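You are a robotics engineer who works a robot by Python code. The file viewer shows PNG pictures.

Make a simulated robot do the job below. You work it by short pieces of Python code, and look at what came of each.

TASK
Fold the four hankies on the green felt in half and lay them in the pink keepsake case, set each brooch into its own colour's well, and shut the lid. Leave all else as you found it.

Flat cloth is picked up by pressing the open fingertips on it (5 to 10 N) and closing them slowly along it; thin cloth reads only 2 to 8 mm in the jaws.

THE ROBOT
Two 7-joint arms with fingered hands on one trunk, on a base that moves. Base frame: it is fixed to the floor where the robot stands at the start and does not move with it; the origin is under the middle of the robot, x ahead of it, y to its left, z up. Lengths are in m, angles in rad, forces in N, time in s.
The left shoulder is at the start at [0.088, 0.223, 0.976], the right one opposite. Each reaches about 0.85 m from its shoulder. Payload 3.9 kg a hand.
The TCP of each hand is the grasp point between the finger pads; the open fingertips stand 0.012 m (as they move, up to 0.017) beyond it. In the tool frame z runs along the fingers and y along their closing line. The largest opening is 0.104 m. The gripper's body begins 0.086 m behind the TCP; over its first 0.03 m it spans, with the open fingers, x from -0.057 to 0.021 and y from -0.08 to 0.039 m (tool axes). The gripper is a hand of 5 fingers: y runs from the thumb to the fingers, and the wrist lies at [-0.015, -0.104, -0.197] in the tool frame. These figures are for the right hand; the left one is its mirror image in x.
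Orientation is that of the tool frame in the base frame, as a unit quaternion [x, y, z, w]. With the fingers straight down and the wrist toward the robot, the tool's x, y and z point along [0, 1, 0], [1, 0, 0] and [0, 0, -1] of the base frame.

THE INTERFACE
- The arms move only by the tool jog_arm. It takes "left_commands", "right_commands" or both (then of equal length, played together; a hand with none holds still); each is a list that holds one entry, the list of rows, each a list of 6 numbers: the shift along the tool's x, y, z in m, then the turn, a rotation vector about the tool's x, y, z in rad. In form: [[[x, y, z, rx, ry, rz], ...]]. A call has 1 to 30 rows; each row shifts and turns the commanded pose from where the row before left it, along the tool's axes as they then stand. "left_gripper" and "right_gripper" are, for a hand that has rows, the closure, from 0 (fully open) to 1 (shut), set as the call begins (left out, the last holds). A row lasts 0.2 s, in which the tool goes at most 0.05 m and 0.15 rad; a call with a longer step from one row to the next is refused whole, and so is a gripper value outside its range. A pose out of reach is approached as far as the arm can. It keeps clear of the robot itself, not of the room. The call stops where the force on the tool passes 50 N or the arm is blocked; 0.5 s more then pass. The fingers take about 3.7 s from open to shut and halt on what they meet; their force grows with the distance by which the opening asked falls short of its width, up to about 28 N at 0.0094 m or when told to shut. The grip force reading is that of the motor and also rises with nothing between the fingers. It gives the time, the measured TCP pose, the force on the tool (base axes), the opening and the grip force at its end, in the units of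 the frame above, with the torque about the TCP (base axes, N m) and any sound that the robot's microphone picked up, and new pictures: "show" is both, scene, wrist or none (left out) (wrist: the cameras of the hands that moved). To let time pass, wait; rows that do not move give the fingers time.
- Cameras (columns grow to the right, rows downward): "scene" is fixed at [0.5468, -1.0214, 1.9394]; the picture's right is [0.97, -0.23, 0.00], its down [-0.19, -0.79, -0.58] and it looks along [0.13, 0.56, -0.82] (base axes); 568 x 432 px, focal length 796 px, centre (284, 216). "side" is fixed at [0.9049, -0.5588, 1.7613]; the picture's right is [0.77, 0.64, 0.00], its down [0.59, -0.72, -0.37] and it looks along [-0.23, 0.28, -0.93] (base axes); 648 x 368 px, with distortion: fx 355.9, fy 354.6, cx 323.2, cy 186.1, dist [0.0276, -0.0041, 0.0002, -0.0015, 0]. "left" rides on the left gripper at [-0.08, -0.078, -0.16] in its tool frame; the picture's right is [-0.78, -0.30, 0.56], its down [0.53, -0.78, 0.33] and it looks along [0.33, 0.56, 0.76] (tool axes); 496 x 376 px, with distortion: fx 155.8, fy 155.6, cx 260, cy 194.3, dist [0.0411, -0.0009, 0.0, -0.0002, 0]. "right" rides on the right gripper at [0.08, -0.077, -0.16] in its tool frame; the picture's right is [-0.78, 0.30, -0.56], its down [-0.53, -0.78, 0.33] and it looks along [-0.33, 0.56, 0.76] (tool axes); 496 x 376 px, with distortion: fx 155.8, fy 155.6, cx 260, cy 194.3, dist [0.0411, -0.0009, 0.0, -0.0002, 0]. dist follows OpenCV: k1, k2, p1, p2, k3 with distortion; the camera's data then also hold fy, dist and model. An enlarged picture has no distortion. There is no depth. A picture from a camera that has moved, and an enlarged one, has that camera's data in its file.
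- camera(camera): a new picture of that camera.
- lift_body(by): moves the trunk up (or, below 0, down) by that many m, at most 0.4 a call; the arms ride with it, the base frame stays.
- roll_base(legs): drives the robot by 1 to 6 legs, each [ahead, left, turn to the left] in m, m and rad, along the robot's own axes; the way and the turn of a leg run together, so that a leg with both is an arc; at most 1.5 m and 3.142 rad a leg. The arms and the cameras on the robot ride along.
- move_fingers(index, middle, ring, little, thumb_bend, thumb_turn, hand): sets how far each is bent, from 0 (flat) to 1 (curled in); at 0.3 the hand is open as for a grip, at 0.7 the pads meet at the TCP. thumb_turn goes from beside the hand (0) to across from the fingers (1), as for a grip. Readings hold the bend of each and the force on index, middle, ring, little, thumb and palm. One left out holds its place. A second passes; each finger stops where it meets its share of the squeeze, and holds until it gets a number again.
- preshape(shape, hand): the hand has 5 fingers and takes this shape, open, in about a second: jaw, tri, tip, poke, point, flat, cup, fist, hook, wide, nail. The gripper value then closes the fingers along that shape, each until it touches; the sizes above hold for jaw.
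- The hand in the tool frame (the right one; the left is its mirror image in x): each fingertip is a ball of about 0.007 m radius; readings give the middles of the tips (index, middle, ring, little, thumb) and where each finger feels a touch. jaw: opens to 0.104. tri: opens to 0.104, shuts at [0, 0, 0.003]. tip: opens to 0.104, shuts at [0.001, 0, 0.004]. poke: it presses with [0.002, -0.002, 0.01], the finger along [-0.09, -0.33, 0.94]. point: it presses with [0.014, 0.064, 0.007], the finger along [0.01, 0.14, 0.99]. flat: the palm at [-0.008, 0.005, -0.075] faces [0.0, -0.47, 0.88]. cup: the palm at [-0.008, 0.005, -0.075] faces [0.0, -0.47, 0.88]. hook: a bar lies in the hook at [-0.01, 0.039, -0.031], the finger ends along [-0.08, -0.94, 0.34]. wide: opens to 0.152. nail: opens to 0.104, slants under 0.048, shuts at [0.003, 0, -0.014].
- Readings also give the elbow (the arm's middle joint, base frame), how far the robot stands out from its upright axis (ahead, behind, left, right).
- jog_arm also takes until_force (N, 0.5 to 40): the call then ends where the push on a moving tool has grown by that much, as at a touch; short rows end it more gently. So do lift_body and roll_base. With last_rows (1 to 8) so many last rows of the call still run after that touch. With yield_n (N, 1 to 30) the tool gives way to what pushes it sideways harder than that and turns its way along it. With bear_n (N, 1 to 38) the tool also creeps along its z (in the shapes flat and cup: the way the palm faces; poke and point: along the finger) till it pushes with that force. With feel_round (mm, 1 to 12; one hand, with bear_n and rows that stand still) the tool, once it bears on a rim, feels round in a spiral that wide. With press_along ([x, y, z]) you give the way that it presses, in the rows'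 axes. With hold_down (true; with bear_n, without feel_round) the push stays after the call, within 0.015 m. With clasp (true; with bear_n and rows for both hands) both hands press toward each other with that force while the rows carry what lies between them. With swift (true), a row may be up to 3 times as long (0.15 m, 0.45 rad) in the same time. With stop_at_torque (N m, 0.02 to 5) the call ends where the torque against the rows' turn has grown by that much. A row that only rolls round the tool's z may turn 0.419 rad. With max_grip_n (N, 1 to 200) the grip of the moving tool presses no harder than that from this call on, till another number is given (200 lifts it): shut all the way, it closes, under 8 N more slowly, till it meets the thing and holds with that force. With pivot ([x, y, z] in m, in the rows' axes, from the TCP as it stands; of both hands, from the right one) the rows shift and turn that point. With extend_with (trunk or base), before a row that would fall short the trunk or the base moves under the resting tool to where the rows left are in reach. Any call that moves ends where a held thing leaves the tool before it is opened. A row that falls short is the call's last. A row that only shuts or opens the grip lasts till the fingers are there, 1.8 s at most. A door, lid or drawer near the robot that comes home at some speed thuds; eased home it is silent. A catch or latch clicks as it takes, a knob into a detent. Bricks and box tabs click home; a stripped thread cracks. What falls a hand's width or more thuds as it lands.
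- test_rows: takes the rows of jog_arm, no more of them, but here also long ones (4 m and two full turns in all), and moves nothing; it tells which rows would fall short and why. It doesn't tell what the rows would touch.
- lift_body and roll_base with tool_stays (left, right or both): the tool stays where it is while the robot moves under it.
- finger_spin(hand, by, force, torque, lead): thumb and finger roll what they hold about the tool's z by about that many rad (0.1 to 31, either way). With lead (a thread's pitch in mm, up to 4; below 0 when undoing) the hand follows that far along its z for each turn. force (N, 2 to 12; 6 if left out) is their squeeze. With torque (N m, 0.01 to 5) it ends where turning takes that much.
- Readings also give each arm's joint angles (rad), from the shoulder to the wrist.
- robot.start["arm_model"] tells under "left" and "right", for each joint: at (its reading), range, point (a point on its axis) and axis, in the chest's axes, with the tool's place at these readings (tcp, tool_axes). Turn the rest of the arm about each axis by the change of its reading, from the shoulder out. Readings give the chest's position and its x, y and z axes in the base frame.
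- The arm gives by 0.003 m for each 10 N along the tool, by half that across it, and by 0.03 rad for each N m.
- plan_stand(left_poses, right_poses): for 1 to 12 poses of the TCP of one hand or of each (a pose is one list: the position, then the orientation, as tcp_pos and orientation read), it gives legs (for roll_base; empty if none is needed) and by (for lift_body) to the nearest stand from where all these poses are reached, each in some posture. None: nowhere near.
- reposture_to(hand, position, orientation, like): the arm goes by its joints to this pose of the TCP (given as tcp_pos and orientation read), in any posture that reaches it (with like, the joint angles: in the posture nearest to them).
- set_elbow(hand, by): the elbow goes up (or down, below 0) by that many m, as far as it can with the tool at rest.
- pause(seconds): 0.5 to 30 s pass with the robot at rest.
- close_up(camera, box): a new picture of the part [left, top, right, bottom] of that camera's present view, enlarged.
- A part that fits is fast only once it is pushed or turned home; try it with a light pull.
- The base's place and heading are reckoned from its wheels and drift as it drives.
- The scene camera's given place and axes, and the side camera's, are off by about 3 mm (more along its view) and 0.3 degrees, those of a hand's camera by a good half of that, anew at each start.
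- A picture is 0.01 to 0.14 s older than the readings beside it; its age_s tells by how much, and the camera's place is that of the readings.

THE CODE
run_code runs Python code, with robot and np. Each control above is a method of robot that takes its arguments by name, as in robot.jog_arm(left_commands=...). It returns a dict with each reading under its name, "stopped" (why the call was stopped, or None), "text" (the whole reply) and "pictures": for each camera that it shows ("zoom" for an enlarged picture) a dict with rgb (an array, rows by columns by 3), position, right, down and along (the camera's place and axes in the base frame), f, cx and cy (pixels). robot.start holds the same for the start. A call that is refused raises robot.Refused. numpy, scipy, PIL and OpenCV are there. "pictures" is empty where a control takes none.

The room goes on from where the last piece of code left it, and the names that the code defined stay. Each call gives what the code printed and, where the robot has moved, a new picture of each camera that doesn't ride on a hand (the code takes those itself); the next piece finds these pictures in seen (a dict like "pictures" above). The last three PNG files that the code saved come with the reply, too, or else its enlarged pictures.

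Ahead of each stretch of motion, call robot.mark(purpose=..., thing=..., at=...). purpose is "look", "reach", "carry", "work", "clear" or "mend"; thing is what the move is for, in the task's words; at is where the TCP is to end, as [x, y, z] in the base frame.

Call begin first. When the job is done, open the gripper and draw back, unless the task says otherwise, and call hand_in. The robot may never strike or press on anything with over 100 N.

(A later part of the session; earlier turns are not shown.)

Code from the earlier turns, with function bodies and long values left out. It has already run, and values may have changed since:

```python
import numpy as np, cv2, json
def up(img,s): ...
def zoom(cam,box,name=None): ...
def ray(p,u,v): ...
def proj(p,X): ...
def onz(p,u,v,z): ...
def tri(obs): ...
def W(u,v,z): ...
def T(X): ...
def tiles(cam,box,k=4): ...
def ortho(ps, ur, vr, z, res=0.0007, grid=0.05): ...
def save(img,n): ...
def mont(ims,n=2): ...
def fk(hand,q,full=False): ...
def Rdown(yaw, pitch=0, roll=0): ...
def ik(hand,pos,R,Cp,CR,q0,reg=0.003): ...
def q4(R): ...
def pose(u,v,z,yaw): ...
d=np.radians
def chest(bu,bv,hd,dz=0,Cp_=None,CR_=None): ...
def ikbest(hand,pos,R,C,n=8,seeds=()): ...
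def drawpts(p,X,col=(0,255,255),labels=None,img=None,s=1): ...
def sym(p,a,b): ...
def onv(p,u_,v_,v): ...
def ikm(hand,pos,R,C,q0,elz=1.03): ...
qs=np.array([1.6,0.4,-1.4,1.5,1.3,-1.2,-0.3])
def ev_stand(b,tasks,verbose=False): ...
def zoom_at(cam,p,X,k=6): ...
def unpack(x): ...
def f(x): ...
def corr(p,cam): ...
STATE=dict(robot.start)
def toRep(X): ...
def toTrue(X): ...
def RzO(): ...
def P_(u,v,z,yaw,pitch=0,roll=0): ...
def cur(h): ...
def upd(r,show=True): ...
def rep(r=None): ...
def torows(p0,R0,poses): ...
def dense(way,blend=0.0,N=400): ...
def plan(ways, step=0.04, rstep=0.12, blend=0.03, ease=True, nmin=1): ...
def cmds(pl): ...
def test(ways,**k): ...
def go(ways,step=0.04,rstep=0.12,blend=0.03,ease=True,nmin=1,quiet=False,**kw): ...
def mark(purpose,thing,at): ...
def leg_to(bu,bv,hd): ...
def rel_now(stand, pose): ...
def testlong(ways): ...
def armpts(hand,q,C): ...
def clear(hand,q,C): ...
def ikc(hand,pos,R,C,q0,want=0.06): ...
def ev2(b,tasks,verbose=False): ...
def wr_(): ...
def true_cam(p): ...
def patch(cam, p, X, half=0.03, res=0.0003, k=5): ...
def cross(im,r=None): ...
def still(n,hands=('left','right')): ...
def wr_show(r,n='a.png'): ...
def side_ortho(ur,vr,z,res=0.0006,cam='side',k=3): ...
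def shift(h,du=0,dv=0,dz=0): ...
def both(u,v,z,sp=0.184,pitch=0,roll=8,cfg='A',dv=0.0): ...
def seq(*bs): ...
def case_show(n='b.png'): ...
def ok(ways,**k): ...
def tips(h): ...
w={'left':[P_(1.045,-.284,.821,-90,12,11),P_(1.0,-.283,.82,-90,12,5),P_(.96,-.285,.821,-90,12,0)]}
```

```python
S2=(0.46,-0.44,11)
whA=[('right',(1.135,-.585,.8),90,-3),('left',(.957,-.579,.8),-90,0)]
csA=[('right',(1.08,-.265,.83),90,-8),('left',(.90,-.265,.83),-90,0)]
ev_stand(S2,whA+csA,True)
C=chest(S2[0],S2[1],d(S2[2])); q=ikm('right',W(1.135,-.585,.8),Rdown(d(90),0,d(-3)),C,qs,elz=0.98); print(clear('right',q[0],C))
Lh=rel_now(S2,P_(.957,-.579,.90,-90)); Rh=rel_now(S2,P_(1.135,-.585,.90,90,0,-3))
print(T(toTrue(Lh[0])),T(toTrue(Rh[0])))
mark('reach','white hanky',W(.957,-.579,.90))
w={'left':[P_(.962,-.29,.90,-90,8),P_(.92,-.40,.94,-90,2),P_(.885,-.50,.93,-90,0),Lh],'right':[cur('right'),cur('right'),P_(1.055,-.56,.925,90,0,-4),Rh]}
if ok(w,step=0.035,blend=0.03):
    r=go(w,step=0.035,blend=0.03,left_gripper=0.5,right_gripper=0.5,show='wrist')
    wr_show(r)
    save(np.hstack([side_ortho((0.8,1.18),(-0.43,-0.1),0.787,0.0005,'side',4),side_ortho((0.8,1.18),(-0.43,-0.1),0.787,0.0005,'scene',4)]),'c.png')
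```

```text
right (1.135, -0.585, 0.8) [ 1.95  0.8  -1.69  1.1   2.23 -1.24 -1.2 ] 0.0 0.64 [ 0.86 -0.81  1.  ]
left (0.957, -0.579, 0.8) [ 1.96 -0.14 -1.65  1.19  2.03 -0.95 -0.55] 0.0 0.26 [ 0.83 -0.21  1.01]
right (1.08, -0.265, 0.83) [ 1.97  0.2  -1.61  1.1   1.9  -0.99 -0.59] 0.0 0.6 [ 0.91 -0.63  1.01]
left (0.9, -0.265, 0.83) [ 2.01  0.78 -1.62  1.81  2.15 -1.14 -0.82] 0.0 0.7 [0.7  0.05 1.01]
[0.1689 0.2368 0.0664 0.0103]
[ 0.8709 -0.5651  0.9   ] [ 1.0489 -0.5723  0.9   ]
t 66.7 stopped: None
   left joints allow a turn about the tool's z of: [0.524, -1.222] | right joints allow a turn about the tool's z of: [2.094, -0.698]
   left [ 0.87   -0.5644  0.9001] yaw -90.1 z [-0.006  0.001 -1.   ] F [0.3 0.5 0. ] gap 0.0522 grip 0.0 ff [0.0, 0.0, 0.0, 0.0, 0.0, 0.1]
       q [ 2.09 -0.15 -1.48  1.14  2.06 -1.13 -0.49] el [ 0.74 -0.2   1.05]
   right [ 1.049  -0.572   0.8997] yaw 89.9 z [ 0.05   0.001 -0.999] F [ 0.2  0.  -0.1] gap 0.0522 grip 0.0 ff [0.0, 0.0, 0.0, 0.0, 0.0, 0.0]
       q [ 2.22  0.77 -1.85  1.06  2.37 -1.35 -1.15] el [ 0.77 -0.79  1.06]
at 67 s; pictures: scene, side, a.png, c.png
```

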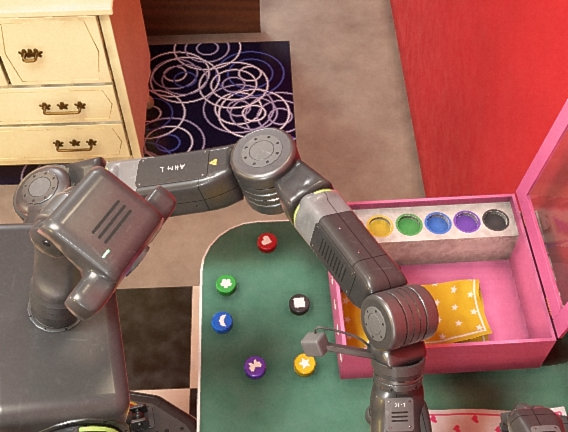

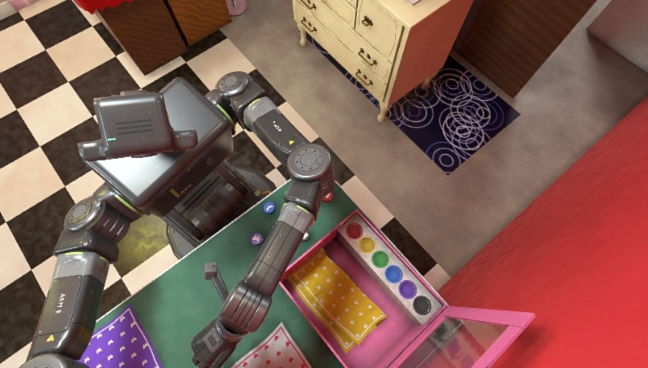

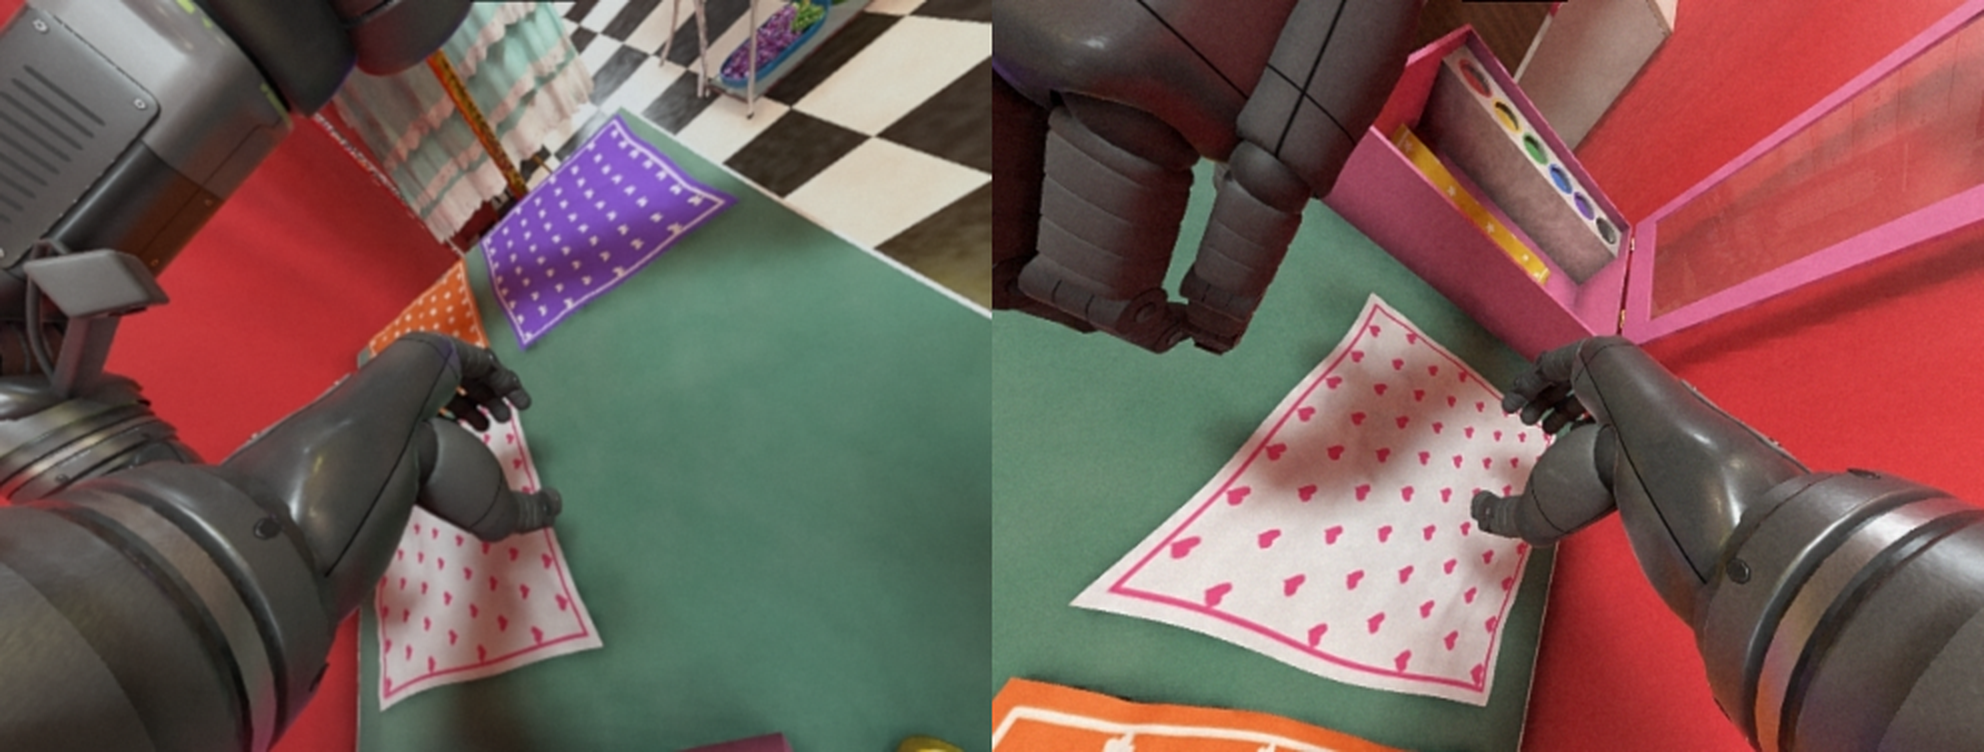

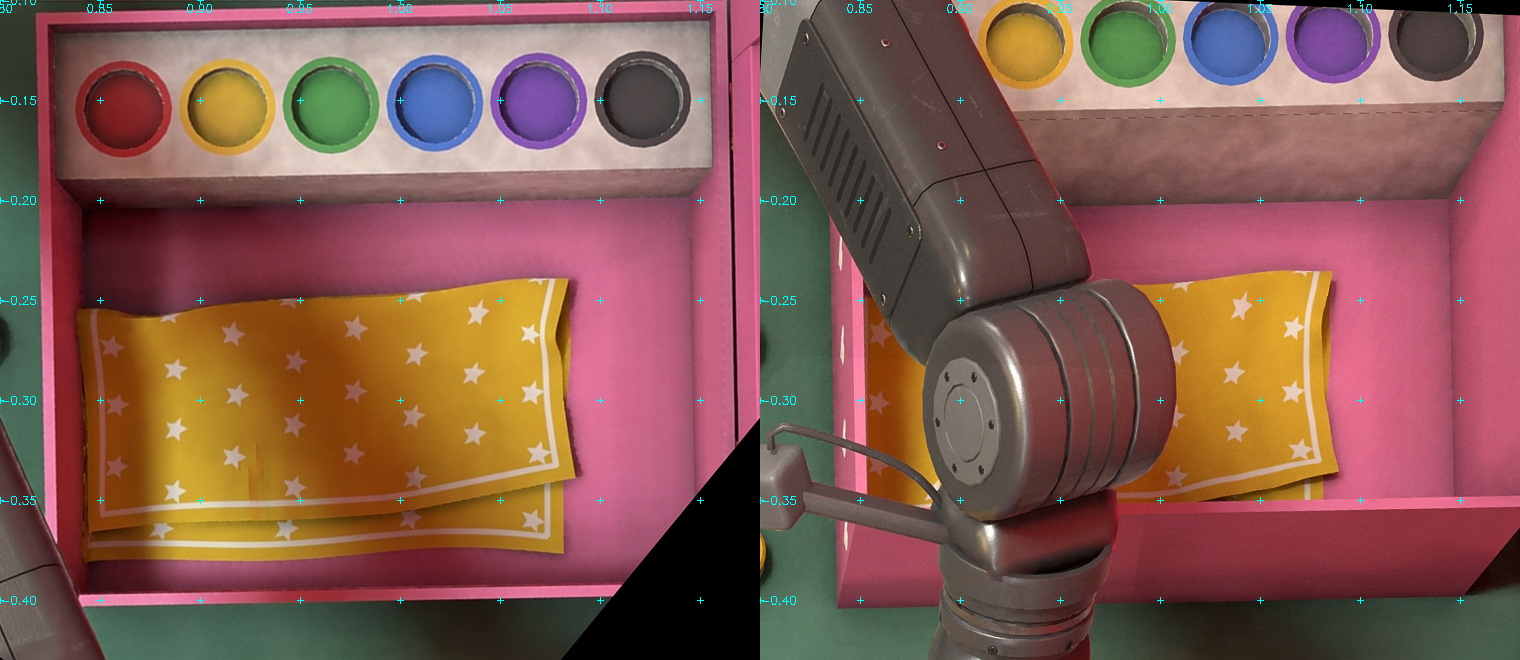

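```python
lg=leg_to(*S2); print(lg); lg[2]=0.0
mark('reach','white hanky',W(1.135,-.585,.90))
upd(robot.roll_base(legs=[lg])); print(STATE['robot x, y, heading'])
pl_,pr_=wr_()
up(np.hstack([pl_['rgb'],pr_['rgb']]),2).save('a.png')
save(np.hstack([ortho([true_cam(p)],(0.86,1.22),(-0.78,-0.38),0.783,0.0006) for p in (pl_,pr_)]),'b.png')
save(ortho([true_cam(x) for x in tiles('left',[190,50,390,200],3)],(0.6,1.0),(-1.02,-0.68),0.783,0.0006),'c.png')
```

```text
[0.08041960375078772, -0.032771528415493724, 0.006490658503988636]
t 68.5 stopped: None
   left [ 0.9565 -0.5811  0.9003] yaw -90.5 z [-0.     0.002 -1.   ] F [-0.   0.2 -0.1] gap 0.0522 grip 0.1 ff [0.0, 0.1, 0.0, 0.0, 0.0, 0.0]
       q [ 2.09 -0.15 -1.48  1.14  2.06 -1.13 -0.49] el [ 0.82 -0.21  1.05]
   right [ 1.1353 -0.5887  0.9005] yaw 89.9 z [ 0.052 -0.001 -0.999] F [ 0.2 -0.2  0. ] gap 0.0523 grip 0.1 ff [0.1, 0.1, 0.0, 0.0, 0.0, 0.0]
       q [ 2.22  0.77 -1.85  1.06  2.37 -1.35 -1.15] el [ 0.86 -0.81  1.06]
[0.3614, -0.515, -0.003]
at 69 s; pictures: scene, side, a.png, b.png, c.png
```

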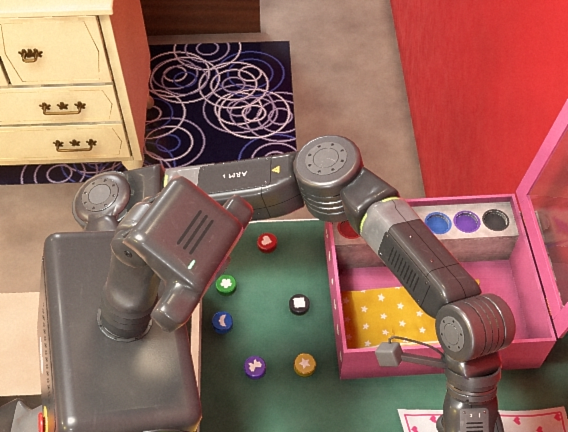

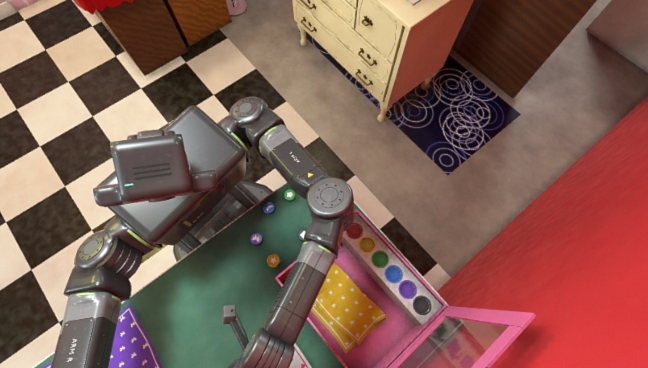

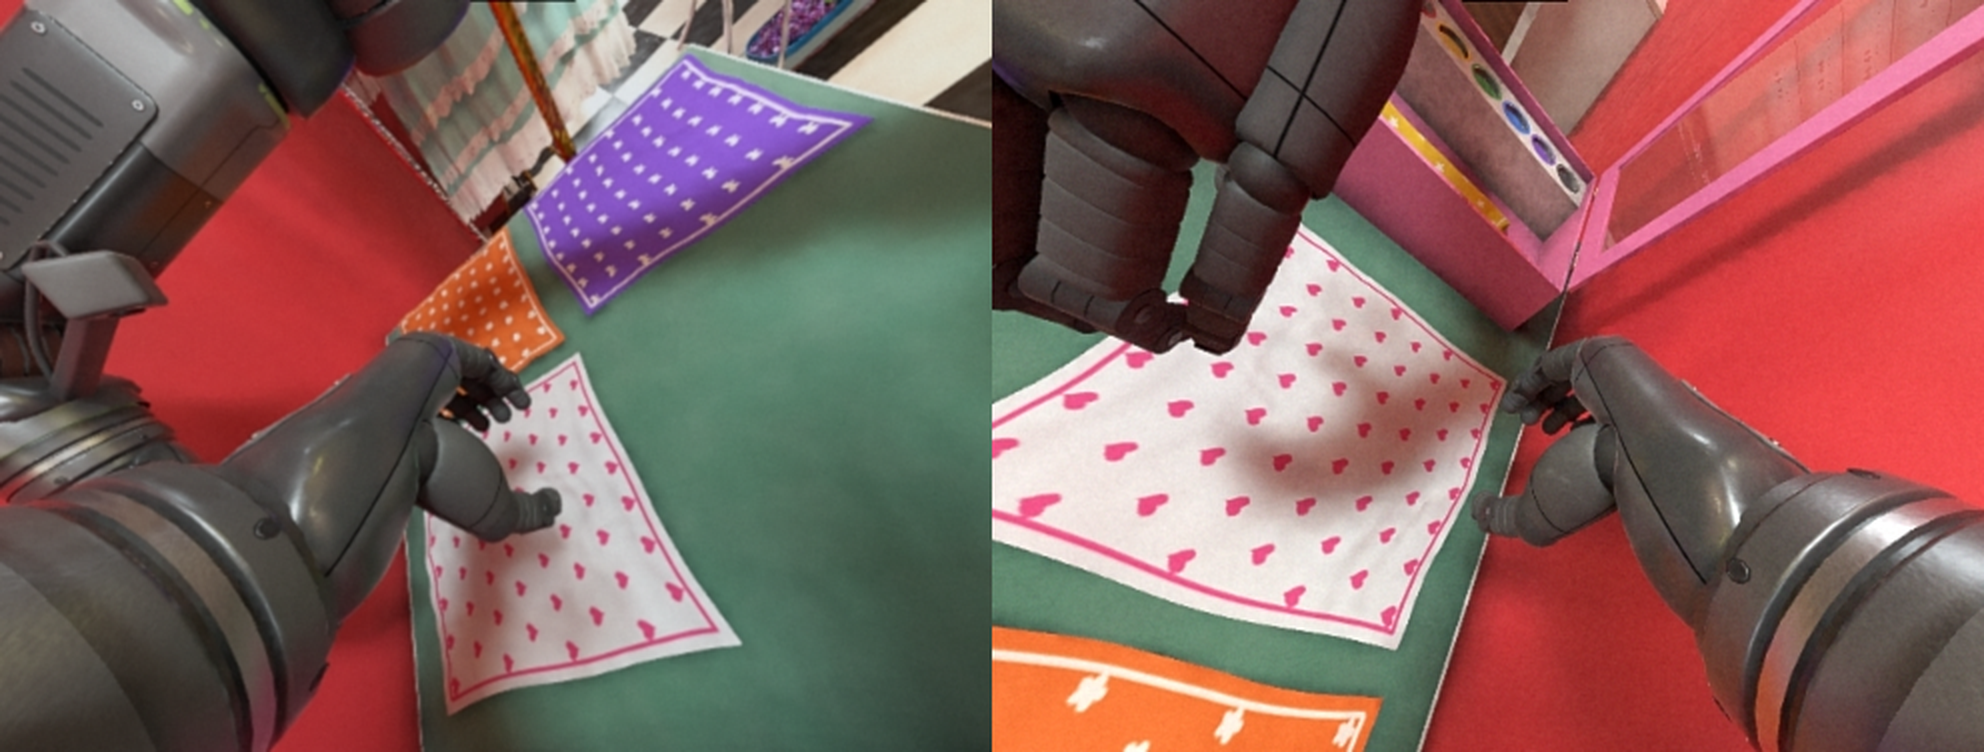

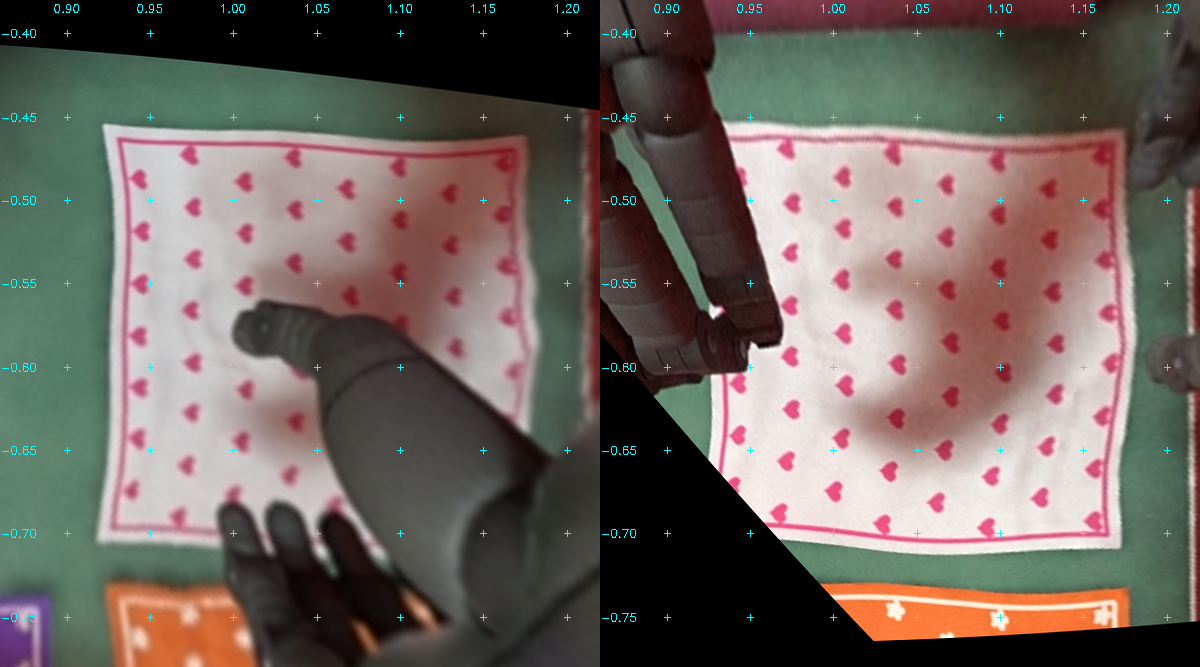

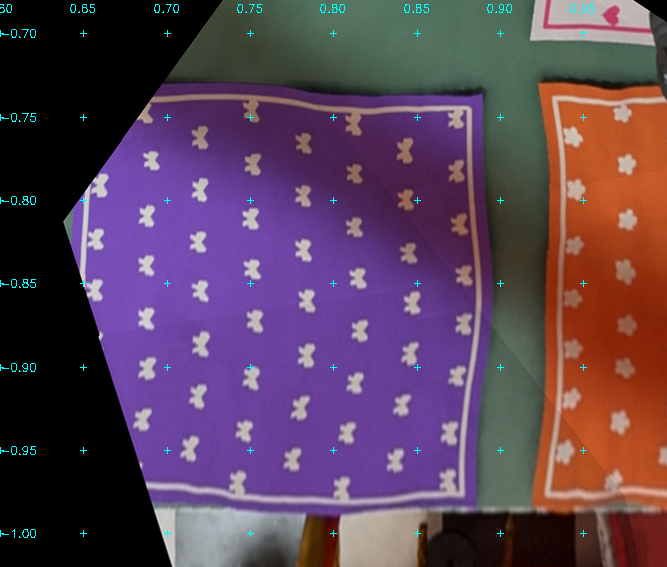

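```python
def pinch(thing,L,R_,zs=0.80):
    mark('reach',thing,toTrue(R_[0])*[1,1,0]+[0,0,0.794])
    def atz(P,z): p=P[0].copy(); p[2]=z; return (p,P[1])
    w={'left':[atz(L,0.835),atz(L,zs)],'right':[atz(R_,0.835),atz(R_,zs)]}
    if not ok(w,step=0.03,rstep=0.08,blend=0.02): return None
    go(w,step=0.03,rstep=0.08,blend=0.02,quiet=True)
    mark('work',thing,toTrue(R_[0])*[1,1,0]+[0,0,0.793])
    upd(robot.jog_arm(**still(4),bear_n=6))
    r=upd(robot.jog_arm(**still(9),bear_n=7,left_gripper=1.0,right_gripper=1.0,show='wrist'))
    print(STATE['left_fingertips'],STATE['right_fingertips']); return r
r=pinch('white hanky',P_(.957,-.5665,.8,-90),P_(1.135,-.5712,.8,90,0,-2))
wr_show(r)
save(np.hstack([ortho([true_cam(r['pictures'][h])],(0.86,1.22),(-0.78,-0.38),0.783,0.0006) for h in ('left','right')]),'b.png')
```

```text
t 71.2 stopped: None
   left joints allow a turn about the tool's z of: [0.698, -1.222] | right joints allow a turn about the tool's z of: [4.014, -0.873]
   left [ 0.9574 -0.5665  0.7922] yaw -89.8 z [-0.002 -0.    -1.   ] F [0.1 0.3 2.6] gap 0.0522 grip 0.0 ff [0.1, 0.0, 0.1, 0.0, 0.1, 0.0]
       q [ 1.92 -0.09 -1.61  1.27  1.94 -0.96 -0.5 ] el [ 0.83 -0.19  1.  ]
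   right [ 1.1359 -0.5713  0.7934] yaw 89.8 z [ 0.038  0.002 -0.999] F [-0.5 -0.1  5.5] gap 0.0525 grip 0.0 ff [1.5, 0.1, 0.0, 0.0, 0.0, 0.0]
       q [ 2.04  0.78 -1.87  1.14  2.35 -1.16 -1.21] el [ 0.87 -0.81  1.02]
t 76.0 stopped: None
   left joints allow a turn about the tool's z of: [0.698, -1.222] | right joints allow a turn about the tool's z of: [4.014, -0.873]
   left [ 0.9585 -0.5669  0.7917] yaw -89.8 z [ 0.    -0.002 -1.   ] F [1.9 1.4 6.7] gap 0.0 grip 28.8 ff [0.0, 0.0, 0.0, 0.0, 0.0, 0.0]
       q [ 1.91 -0.09 -1.61  1.26  1.94 -0.96 -0.5 ] el [ 0.83 -0.19  1.  ]
   right [ 1.1359 -0.5702  0.7929] yaw 89.8 z [ 0.04   0.006 -0.999] F [ 0.5 -0.2  7.5] gap 0.0 grip 27.9 ff [0.1, 0.1, 0.1, 0.0, 0.1, 0.0]
       q [ 2.04  0.78 -1.87  1.14  2.35 -1.15 -1.21] el [ 0.87 -0.81  1.02]
[[-0.007, 0.0078, 0.0031], [0.0119, -0.0027, 0.0025], [0.0279, -0.0006, -0.0002], [0.0429, 0.0023, -0.0117], [-0.0013, -0.0046, -0.0003]] [[0.0068, 0.0108, 0.0033], [-0.0113, -0.0013, 0.0029], [-0.0268, 0.0007, 0.0006], [-0.042, 0.0027, -0.0118], [0.0021, -0.0021, 0.001]]
at 76 s; pictures: scene, side, a.png, b.png
```

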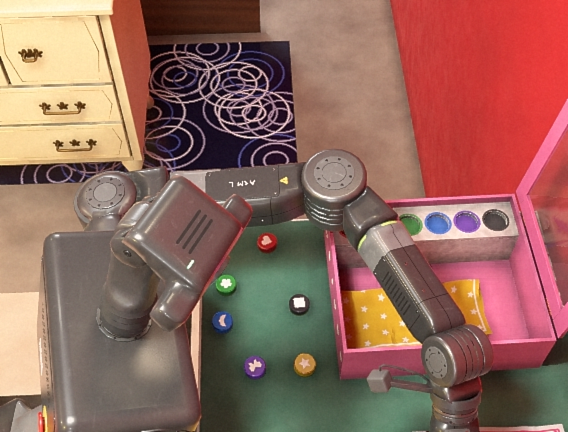

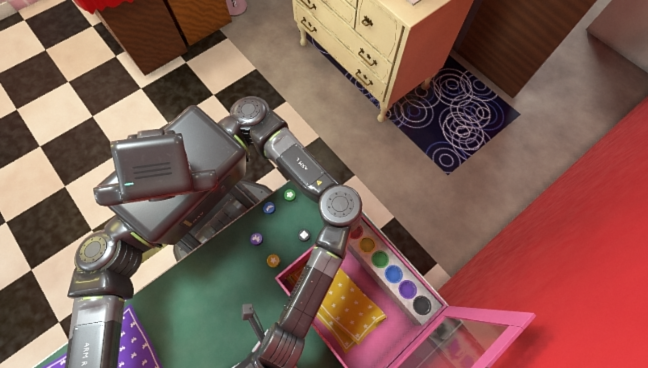

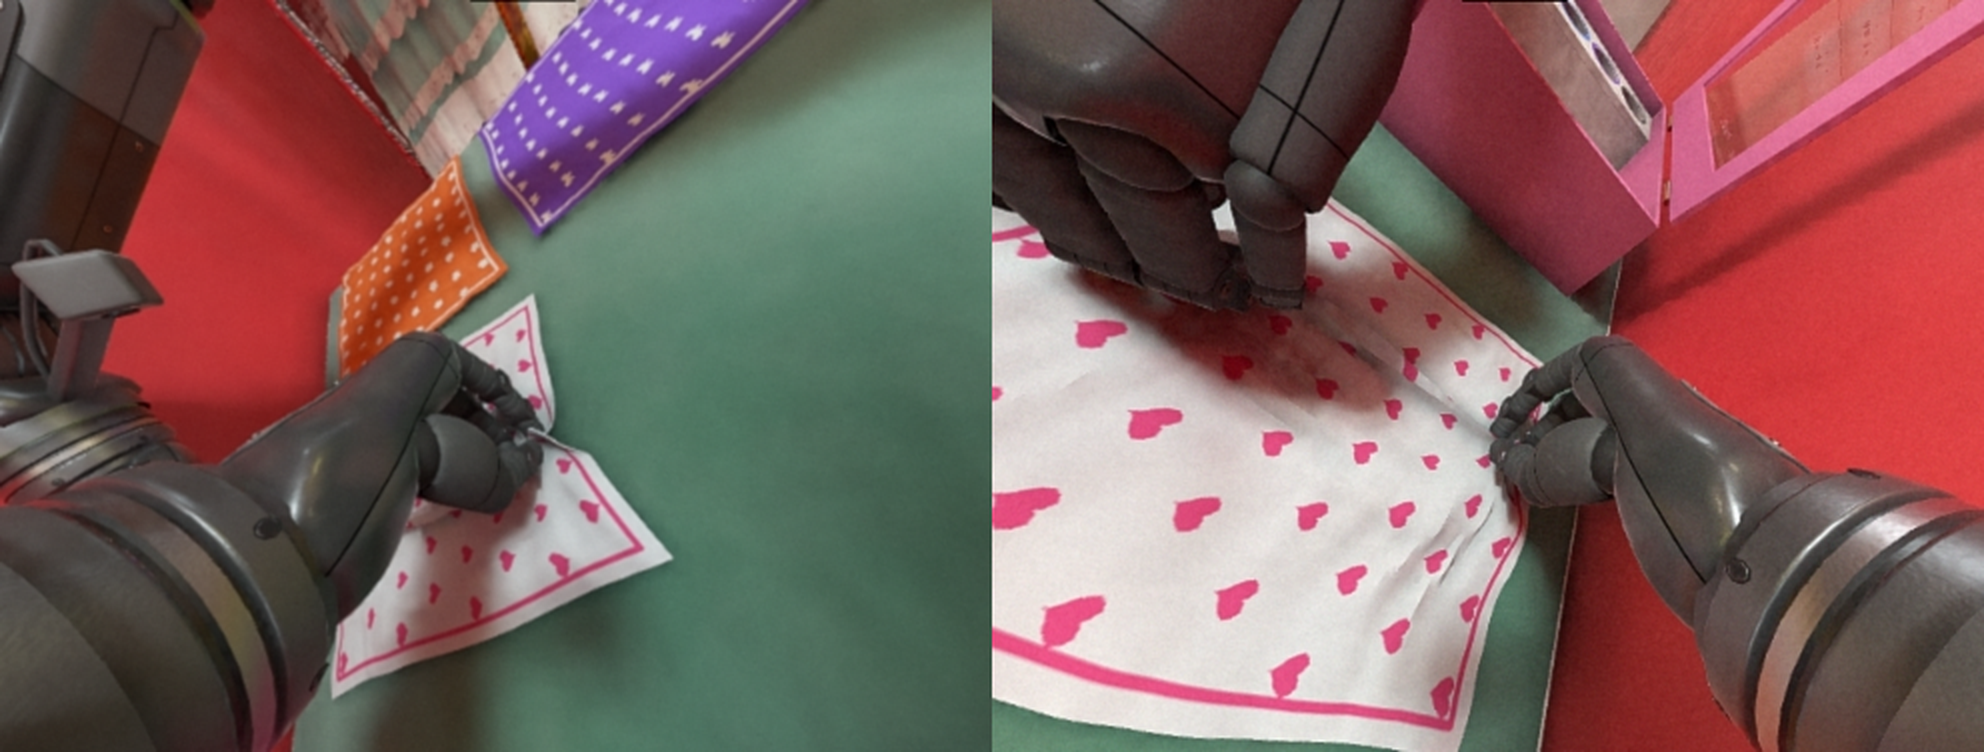

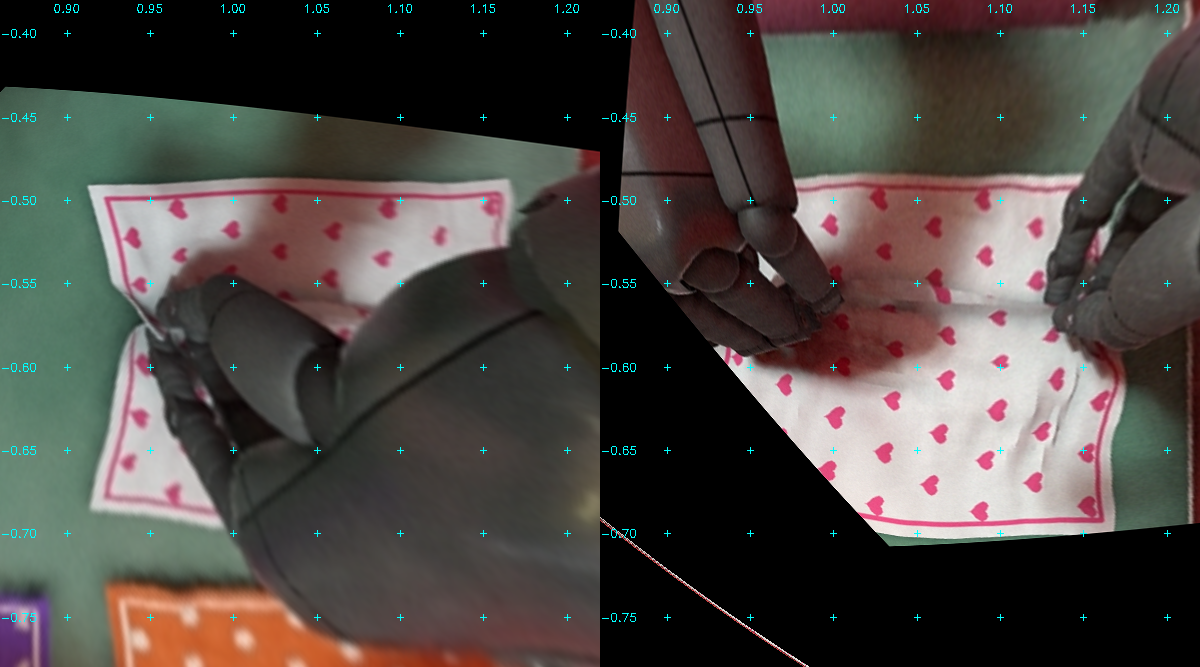

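```python
mark('work','white hanky',W(1.135,-.57,.85))
r=go({h:[shift(h,dz=0.06)] for h in ('left','right')},step=0.014,show='wrist')
wr_show(r)
```

```text
t 77.6 stopped: None
   left joints allow a turn about the tool's z of: [0.698, -1.222] | right joints allow a turn about the tool's z of: [3.84, -0.698]
   left [ 0.9576 -0.5666  0.8486] yaw -89.9 z [-0.002  0.002 -1.   ] F [ 3.2  0.7 -0.7] gap 0.0 grip 28.1 ff [0.1, 0.0, 0.0, 0.0, 0.0, 0.0]
       q [ 1.99 -0.09 -1.53  1.24  1.97 -1.06 -0.48] el [ 0.83 -0.19  1.02]
   right [ 1.1354 -0.5713  0.8489] yaw 89.9 z [ 0.034 -0.001 -0.999] F [-1.6  0.2 -0.3] gap 0.0 grip 28.1 ff [0.1, 0.0, 0.0, 0.0, 0.0, 0.1]
       q [ 2.13  0.76 -1.85  1.12  2.35 -1.25 -1.16] el [ 0.87 -0.81  1.04]
at 78 s; pictures: scene, side, a.png
```

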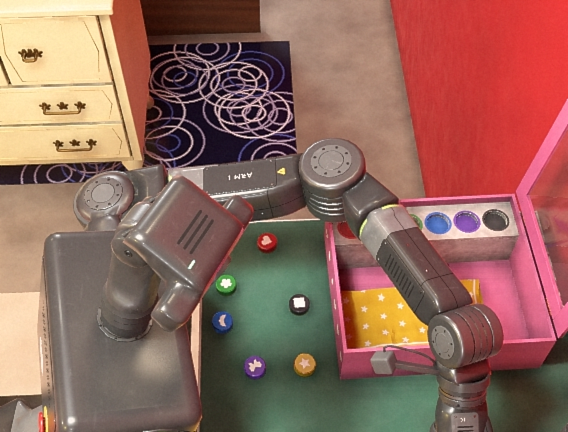

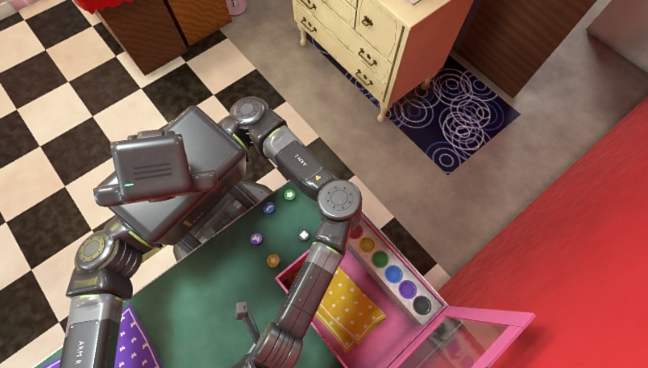

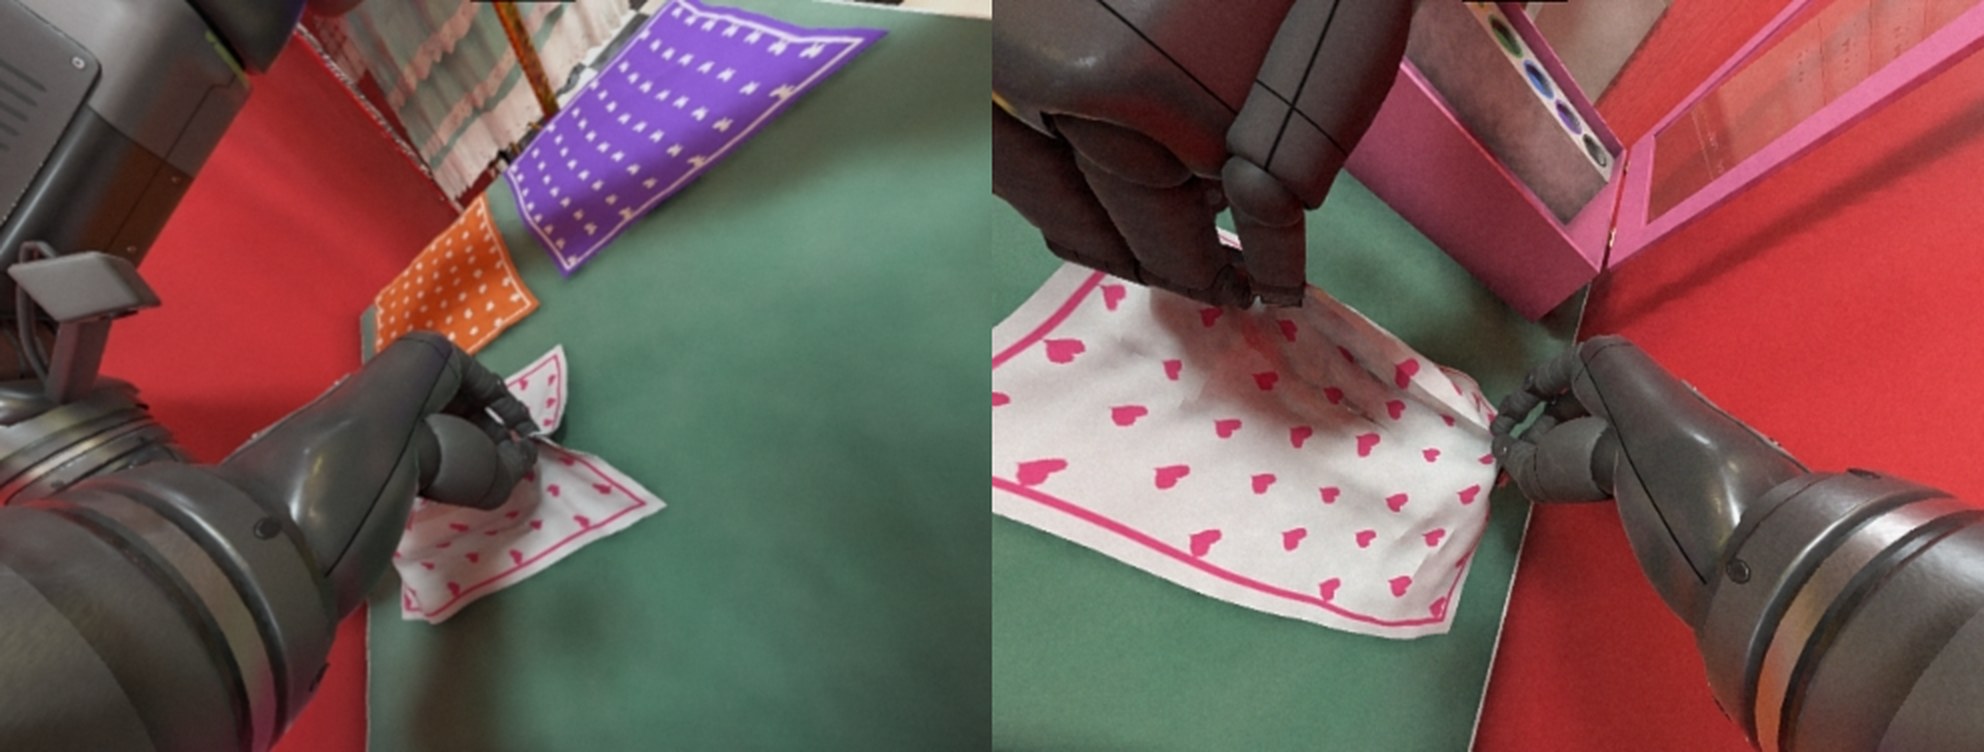

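```python
def lay(u,v,z,sp,lean=0,roll=4,cfg='A',dv=0.0):
    # lean>0: both hands lean their wrists toward +v
    if cfg=='A': return {'left':P_(u,v,z,-90,-lean,0),'right':P_(u+sp,v+dv,z,90,lean,-roll)}
    return {'right':P_(u,v,z,90,lean,0),'left':P_(u+sp,v+dv,z,-90,-lean,roll)}
mark('carry','white hanky',W(1.072,-.268,.828))
sp=0.1765
w=seq(lay(.957,-.567,.93,sp,0,2,dv=-.004),lay(.897,-.49,.955,sp,4),lay(.896,-.39,.93,sp,10),lay(.896,-.335,.882,sp,12,dv=.003))
if ok(w,step=0.022,blend=0.03):
    r=go(w,step=0.022,blend=0.03,show='wrist'); wr_show(r); case_show()
```

```text
t 81.6 stopped: None
   left joints allow a turn about the tool's z of: [2.618, -4.014] | right joints allow a turn about the tool's z of: [1.745, -0.698]
   left [ 0.8959 -0.3332  0.8807] yaw -90.0 z [ 0.006 -0.207 -0.978] F [ 0.8 -0.   0. ] gap 0.0 grip 27.8 ff [0.0, 0.0, 0.0, 0.0, 0.0, 0.0]
       q [ 1.88  0.71 -1.36  1.86  2.16 -1.08 -0.68] el [0.72 0.04 0.99]
   right [ 1.0726 -0.3305  0.8821] yaw 90.2 z [ 0.069 -0.207 -0.976] F [-1.7 -0.1 -0.1] gap 0.0 grip 28.4 ff [0.0, 0.0, 0.1, 0.1, 0.0, 0.0]
       q [ 2.26  0.22 -1.92  1.11  2.24 -1.14 -0.65] el [ 0.89 -0.64  1.1 ]
at 82 s; pictures: scene, side, a.png, b.png
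```

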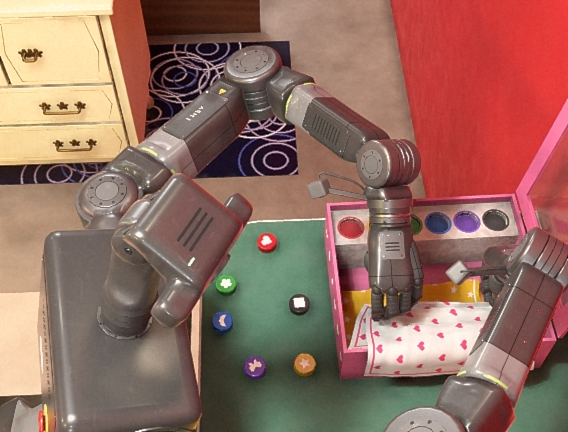

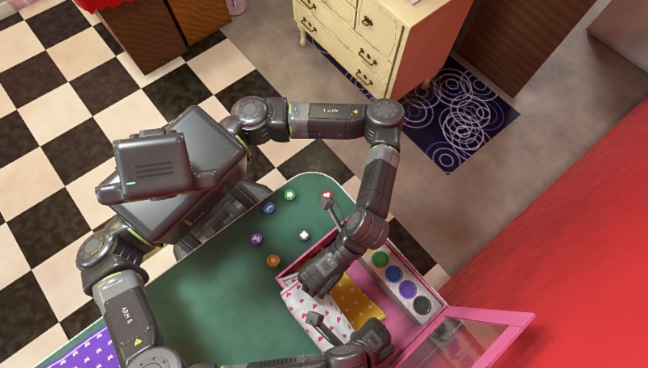

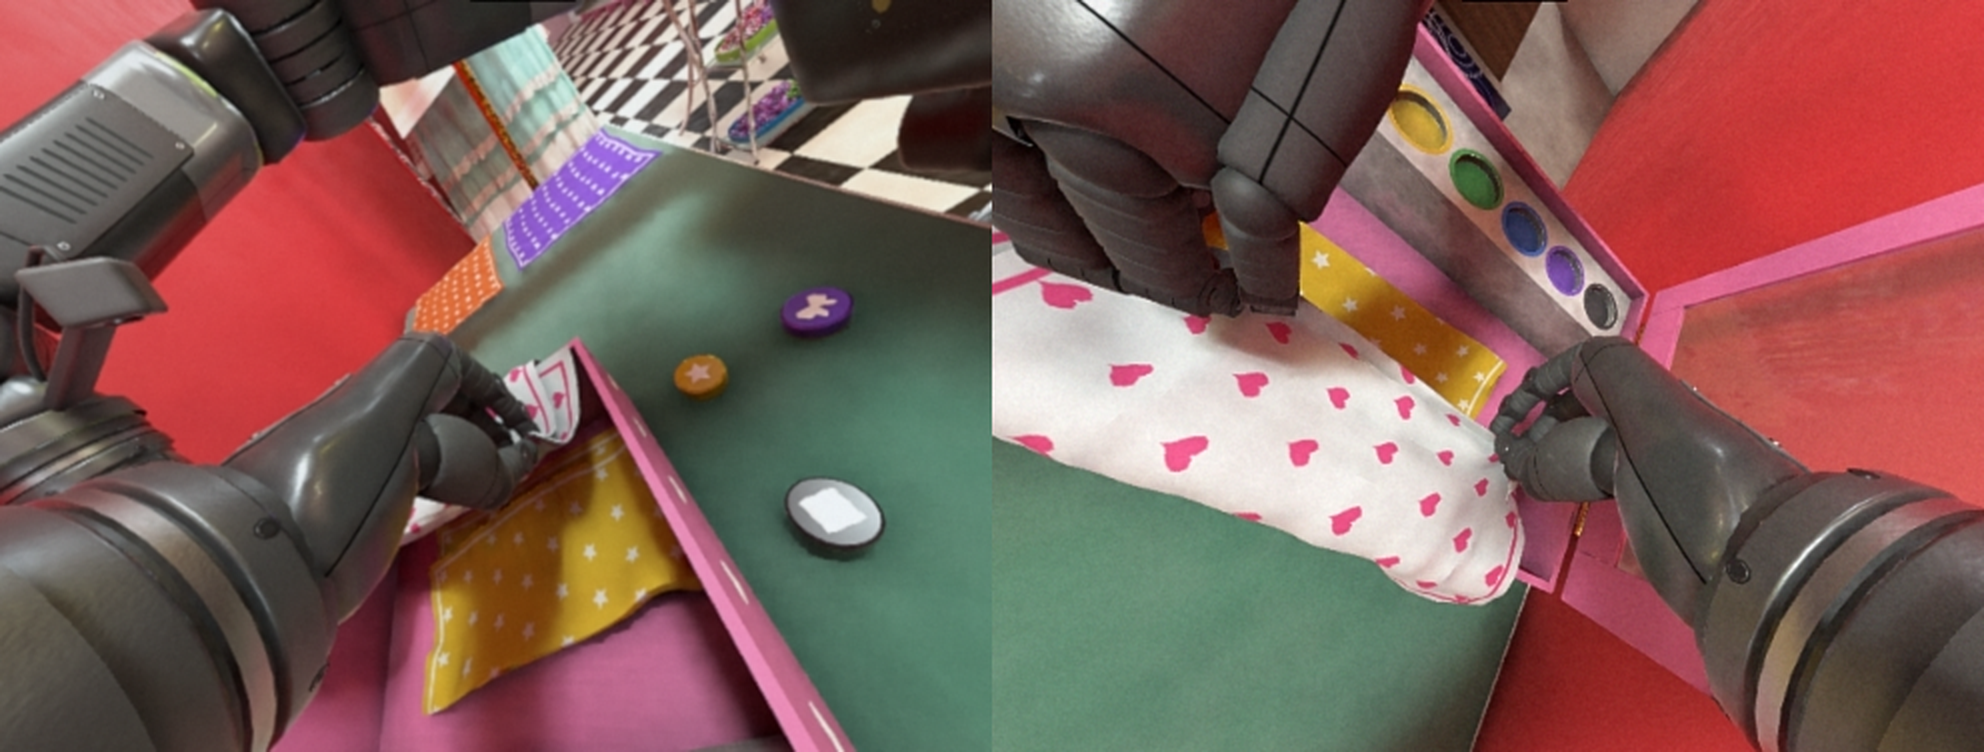

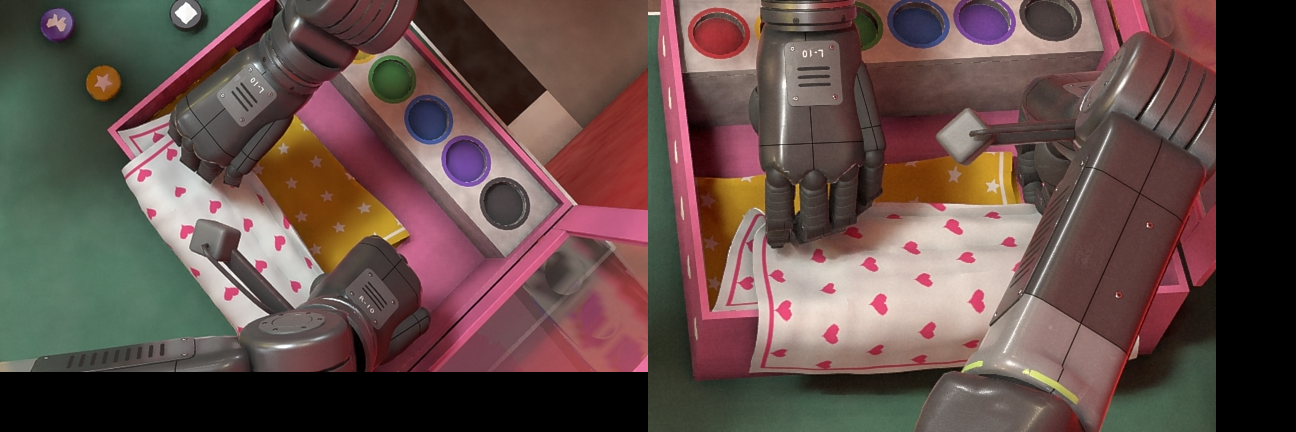

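```python
w=seq(lay(.897,-.278,.858,sp,12),lay(.897,-.265,.833,sp,12))
if ok(w,step=0.012,blend=0.012):
    r=go(w,step=0.012,blend=0.012,show='wrist'); wr_show(r); case_show()
    save(np.hstack([ortho([true_cam(r['pictures'][h])],(0.83,1.16),(-0.42,-0.19),0.795,0.0005) for h in ('left','right')]),'c.png')
```

```text
t 84.9 stopped: None
   left joints allow a turn about the tool's z of: [2.443, -4.014] | right joints allow a turn about the tool's z of: [1.222, -0.349]
   left [ 0.8969 -0.265   0.8326] yaw -90.3 z [-0.005 -0.21  -0.978] F [ 1.3 -0.2  0. ] gap 0.0 grip 27.9 ff [0.1, 0.0, 0.1, 0.2, 0.0, 0.0]
       q [ 1.75  0.86 -1.36  1.83  2.19 -1.14 -0.9 ] el [0.68 0.07 0.96]
   right [ 1.0734 -0.2646  0.8335] yaw 89.6 z [ 0.074 -0.209 -0.975] F [-1.2 -0.1 -0.3] gap 0.0 grip 27.9 ff [0.0, 0.0, 0.0, 0.1, 0.0, 0.0]
       q [ 2.14  0.04 -1.91  0.94  2.19 -1.09 -0.63] el [ 0.9  -0.58  1.07]
at 85 s; pictures: scene, side, a.png, b.png, c.png
```

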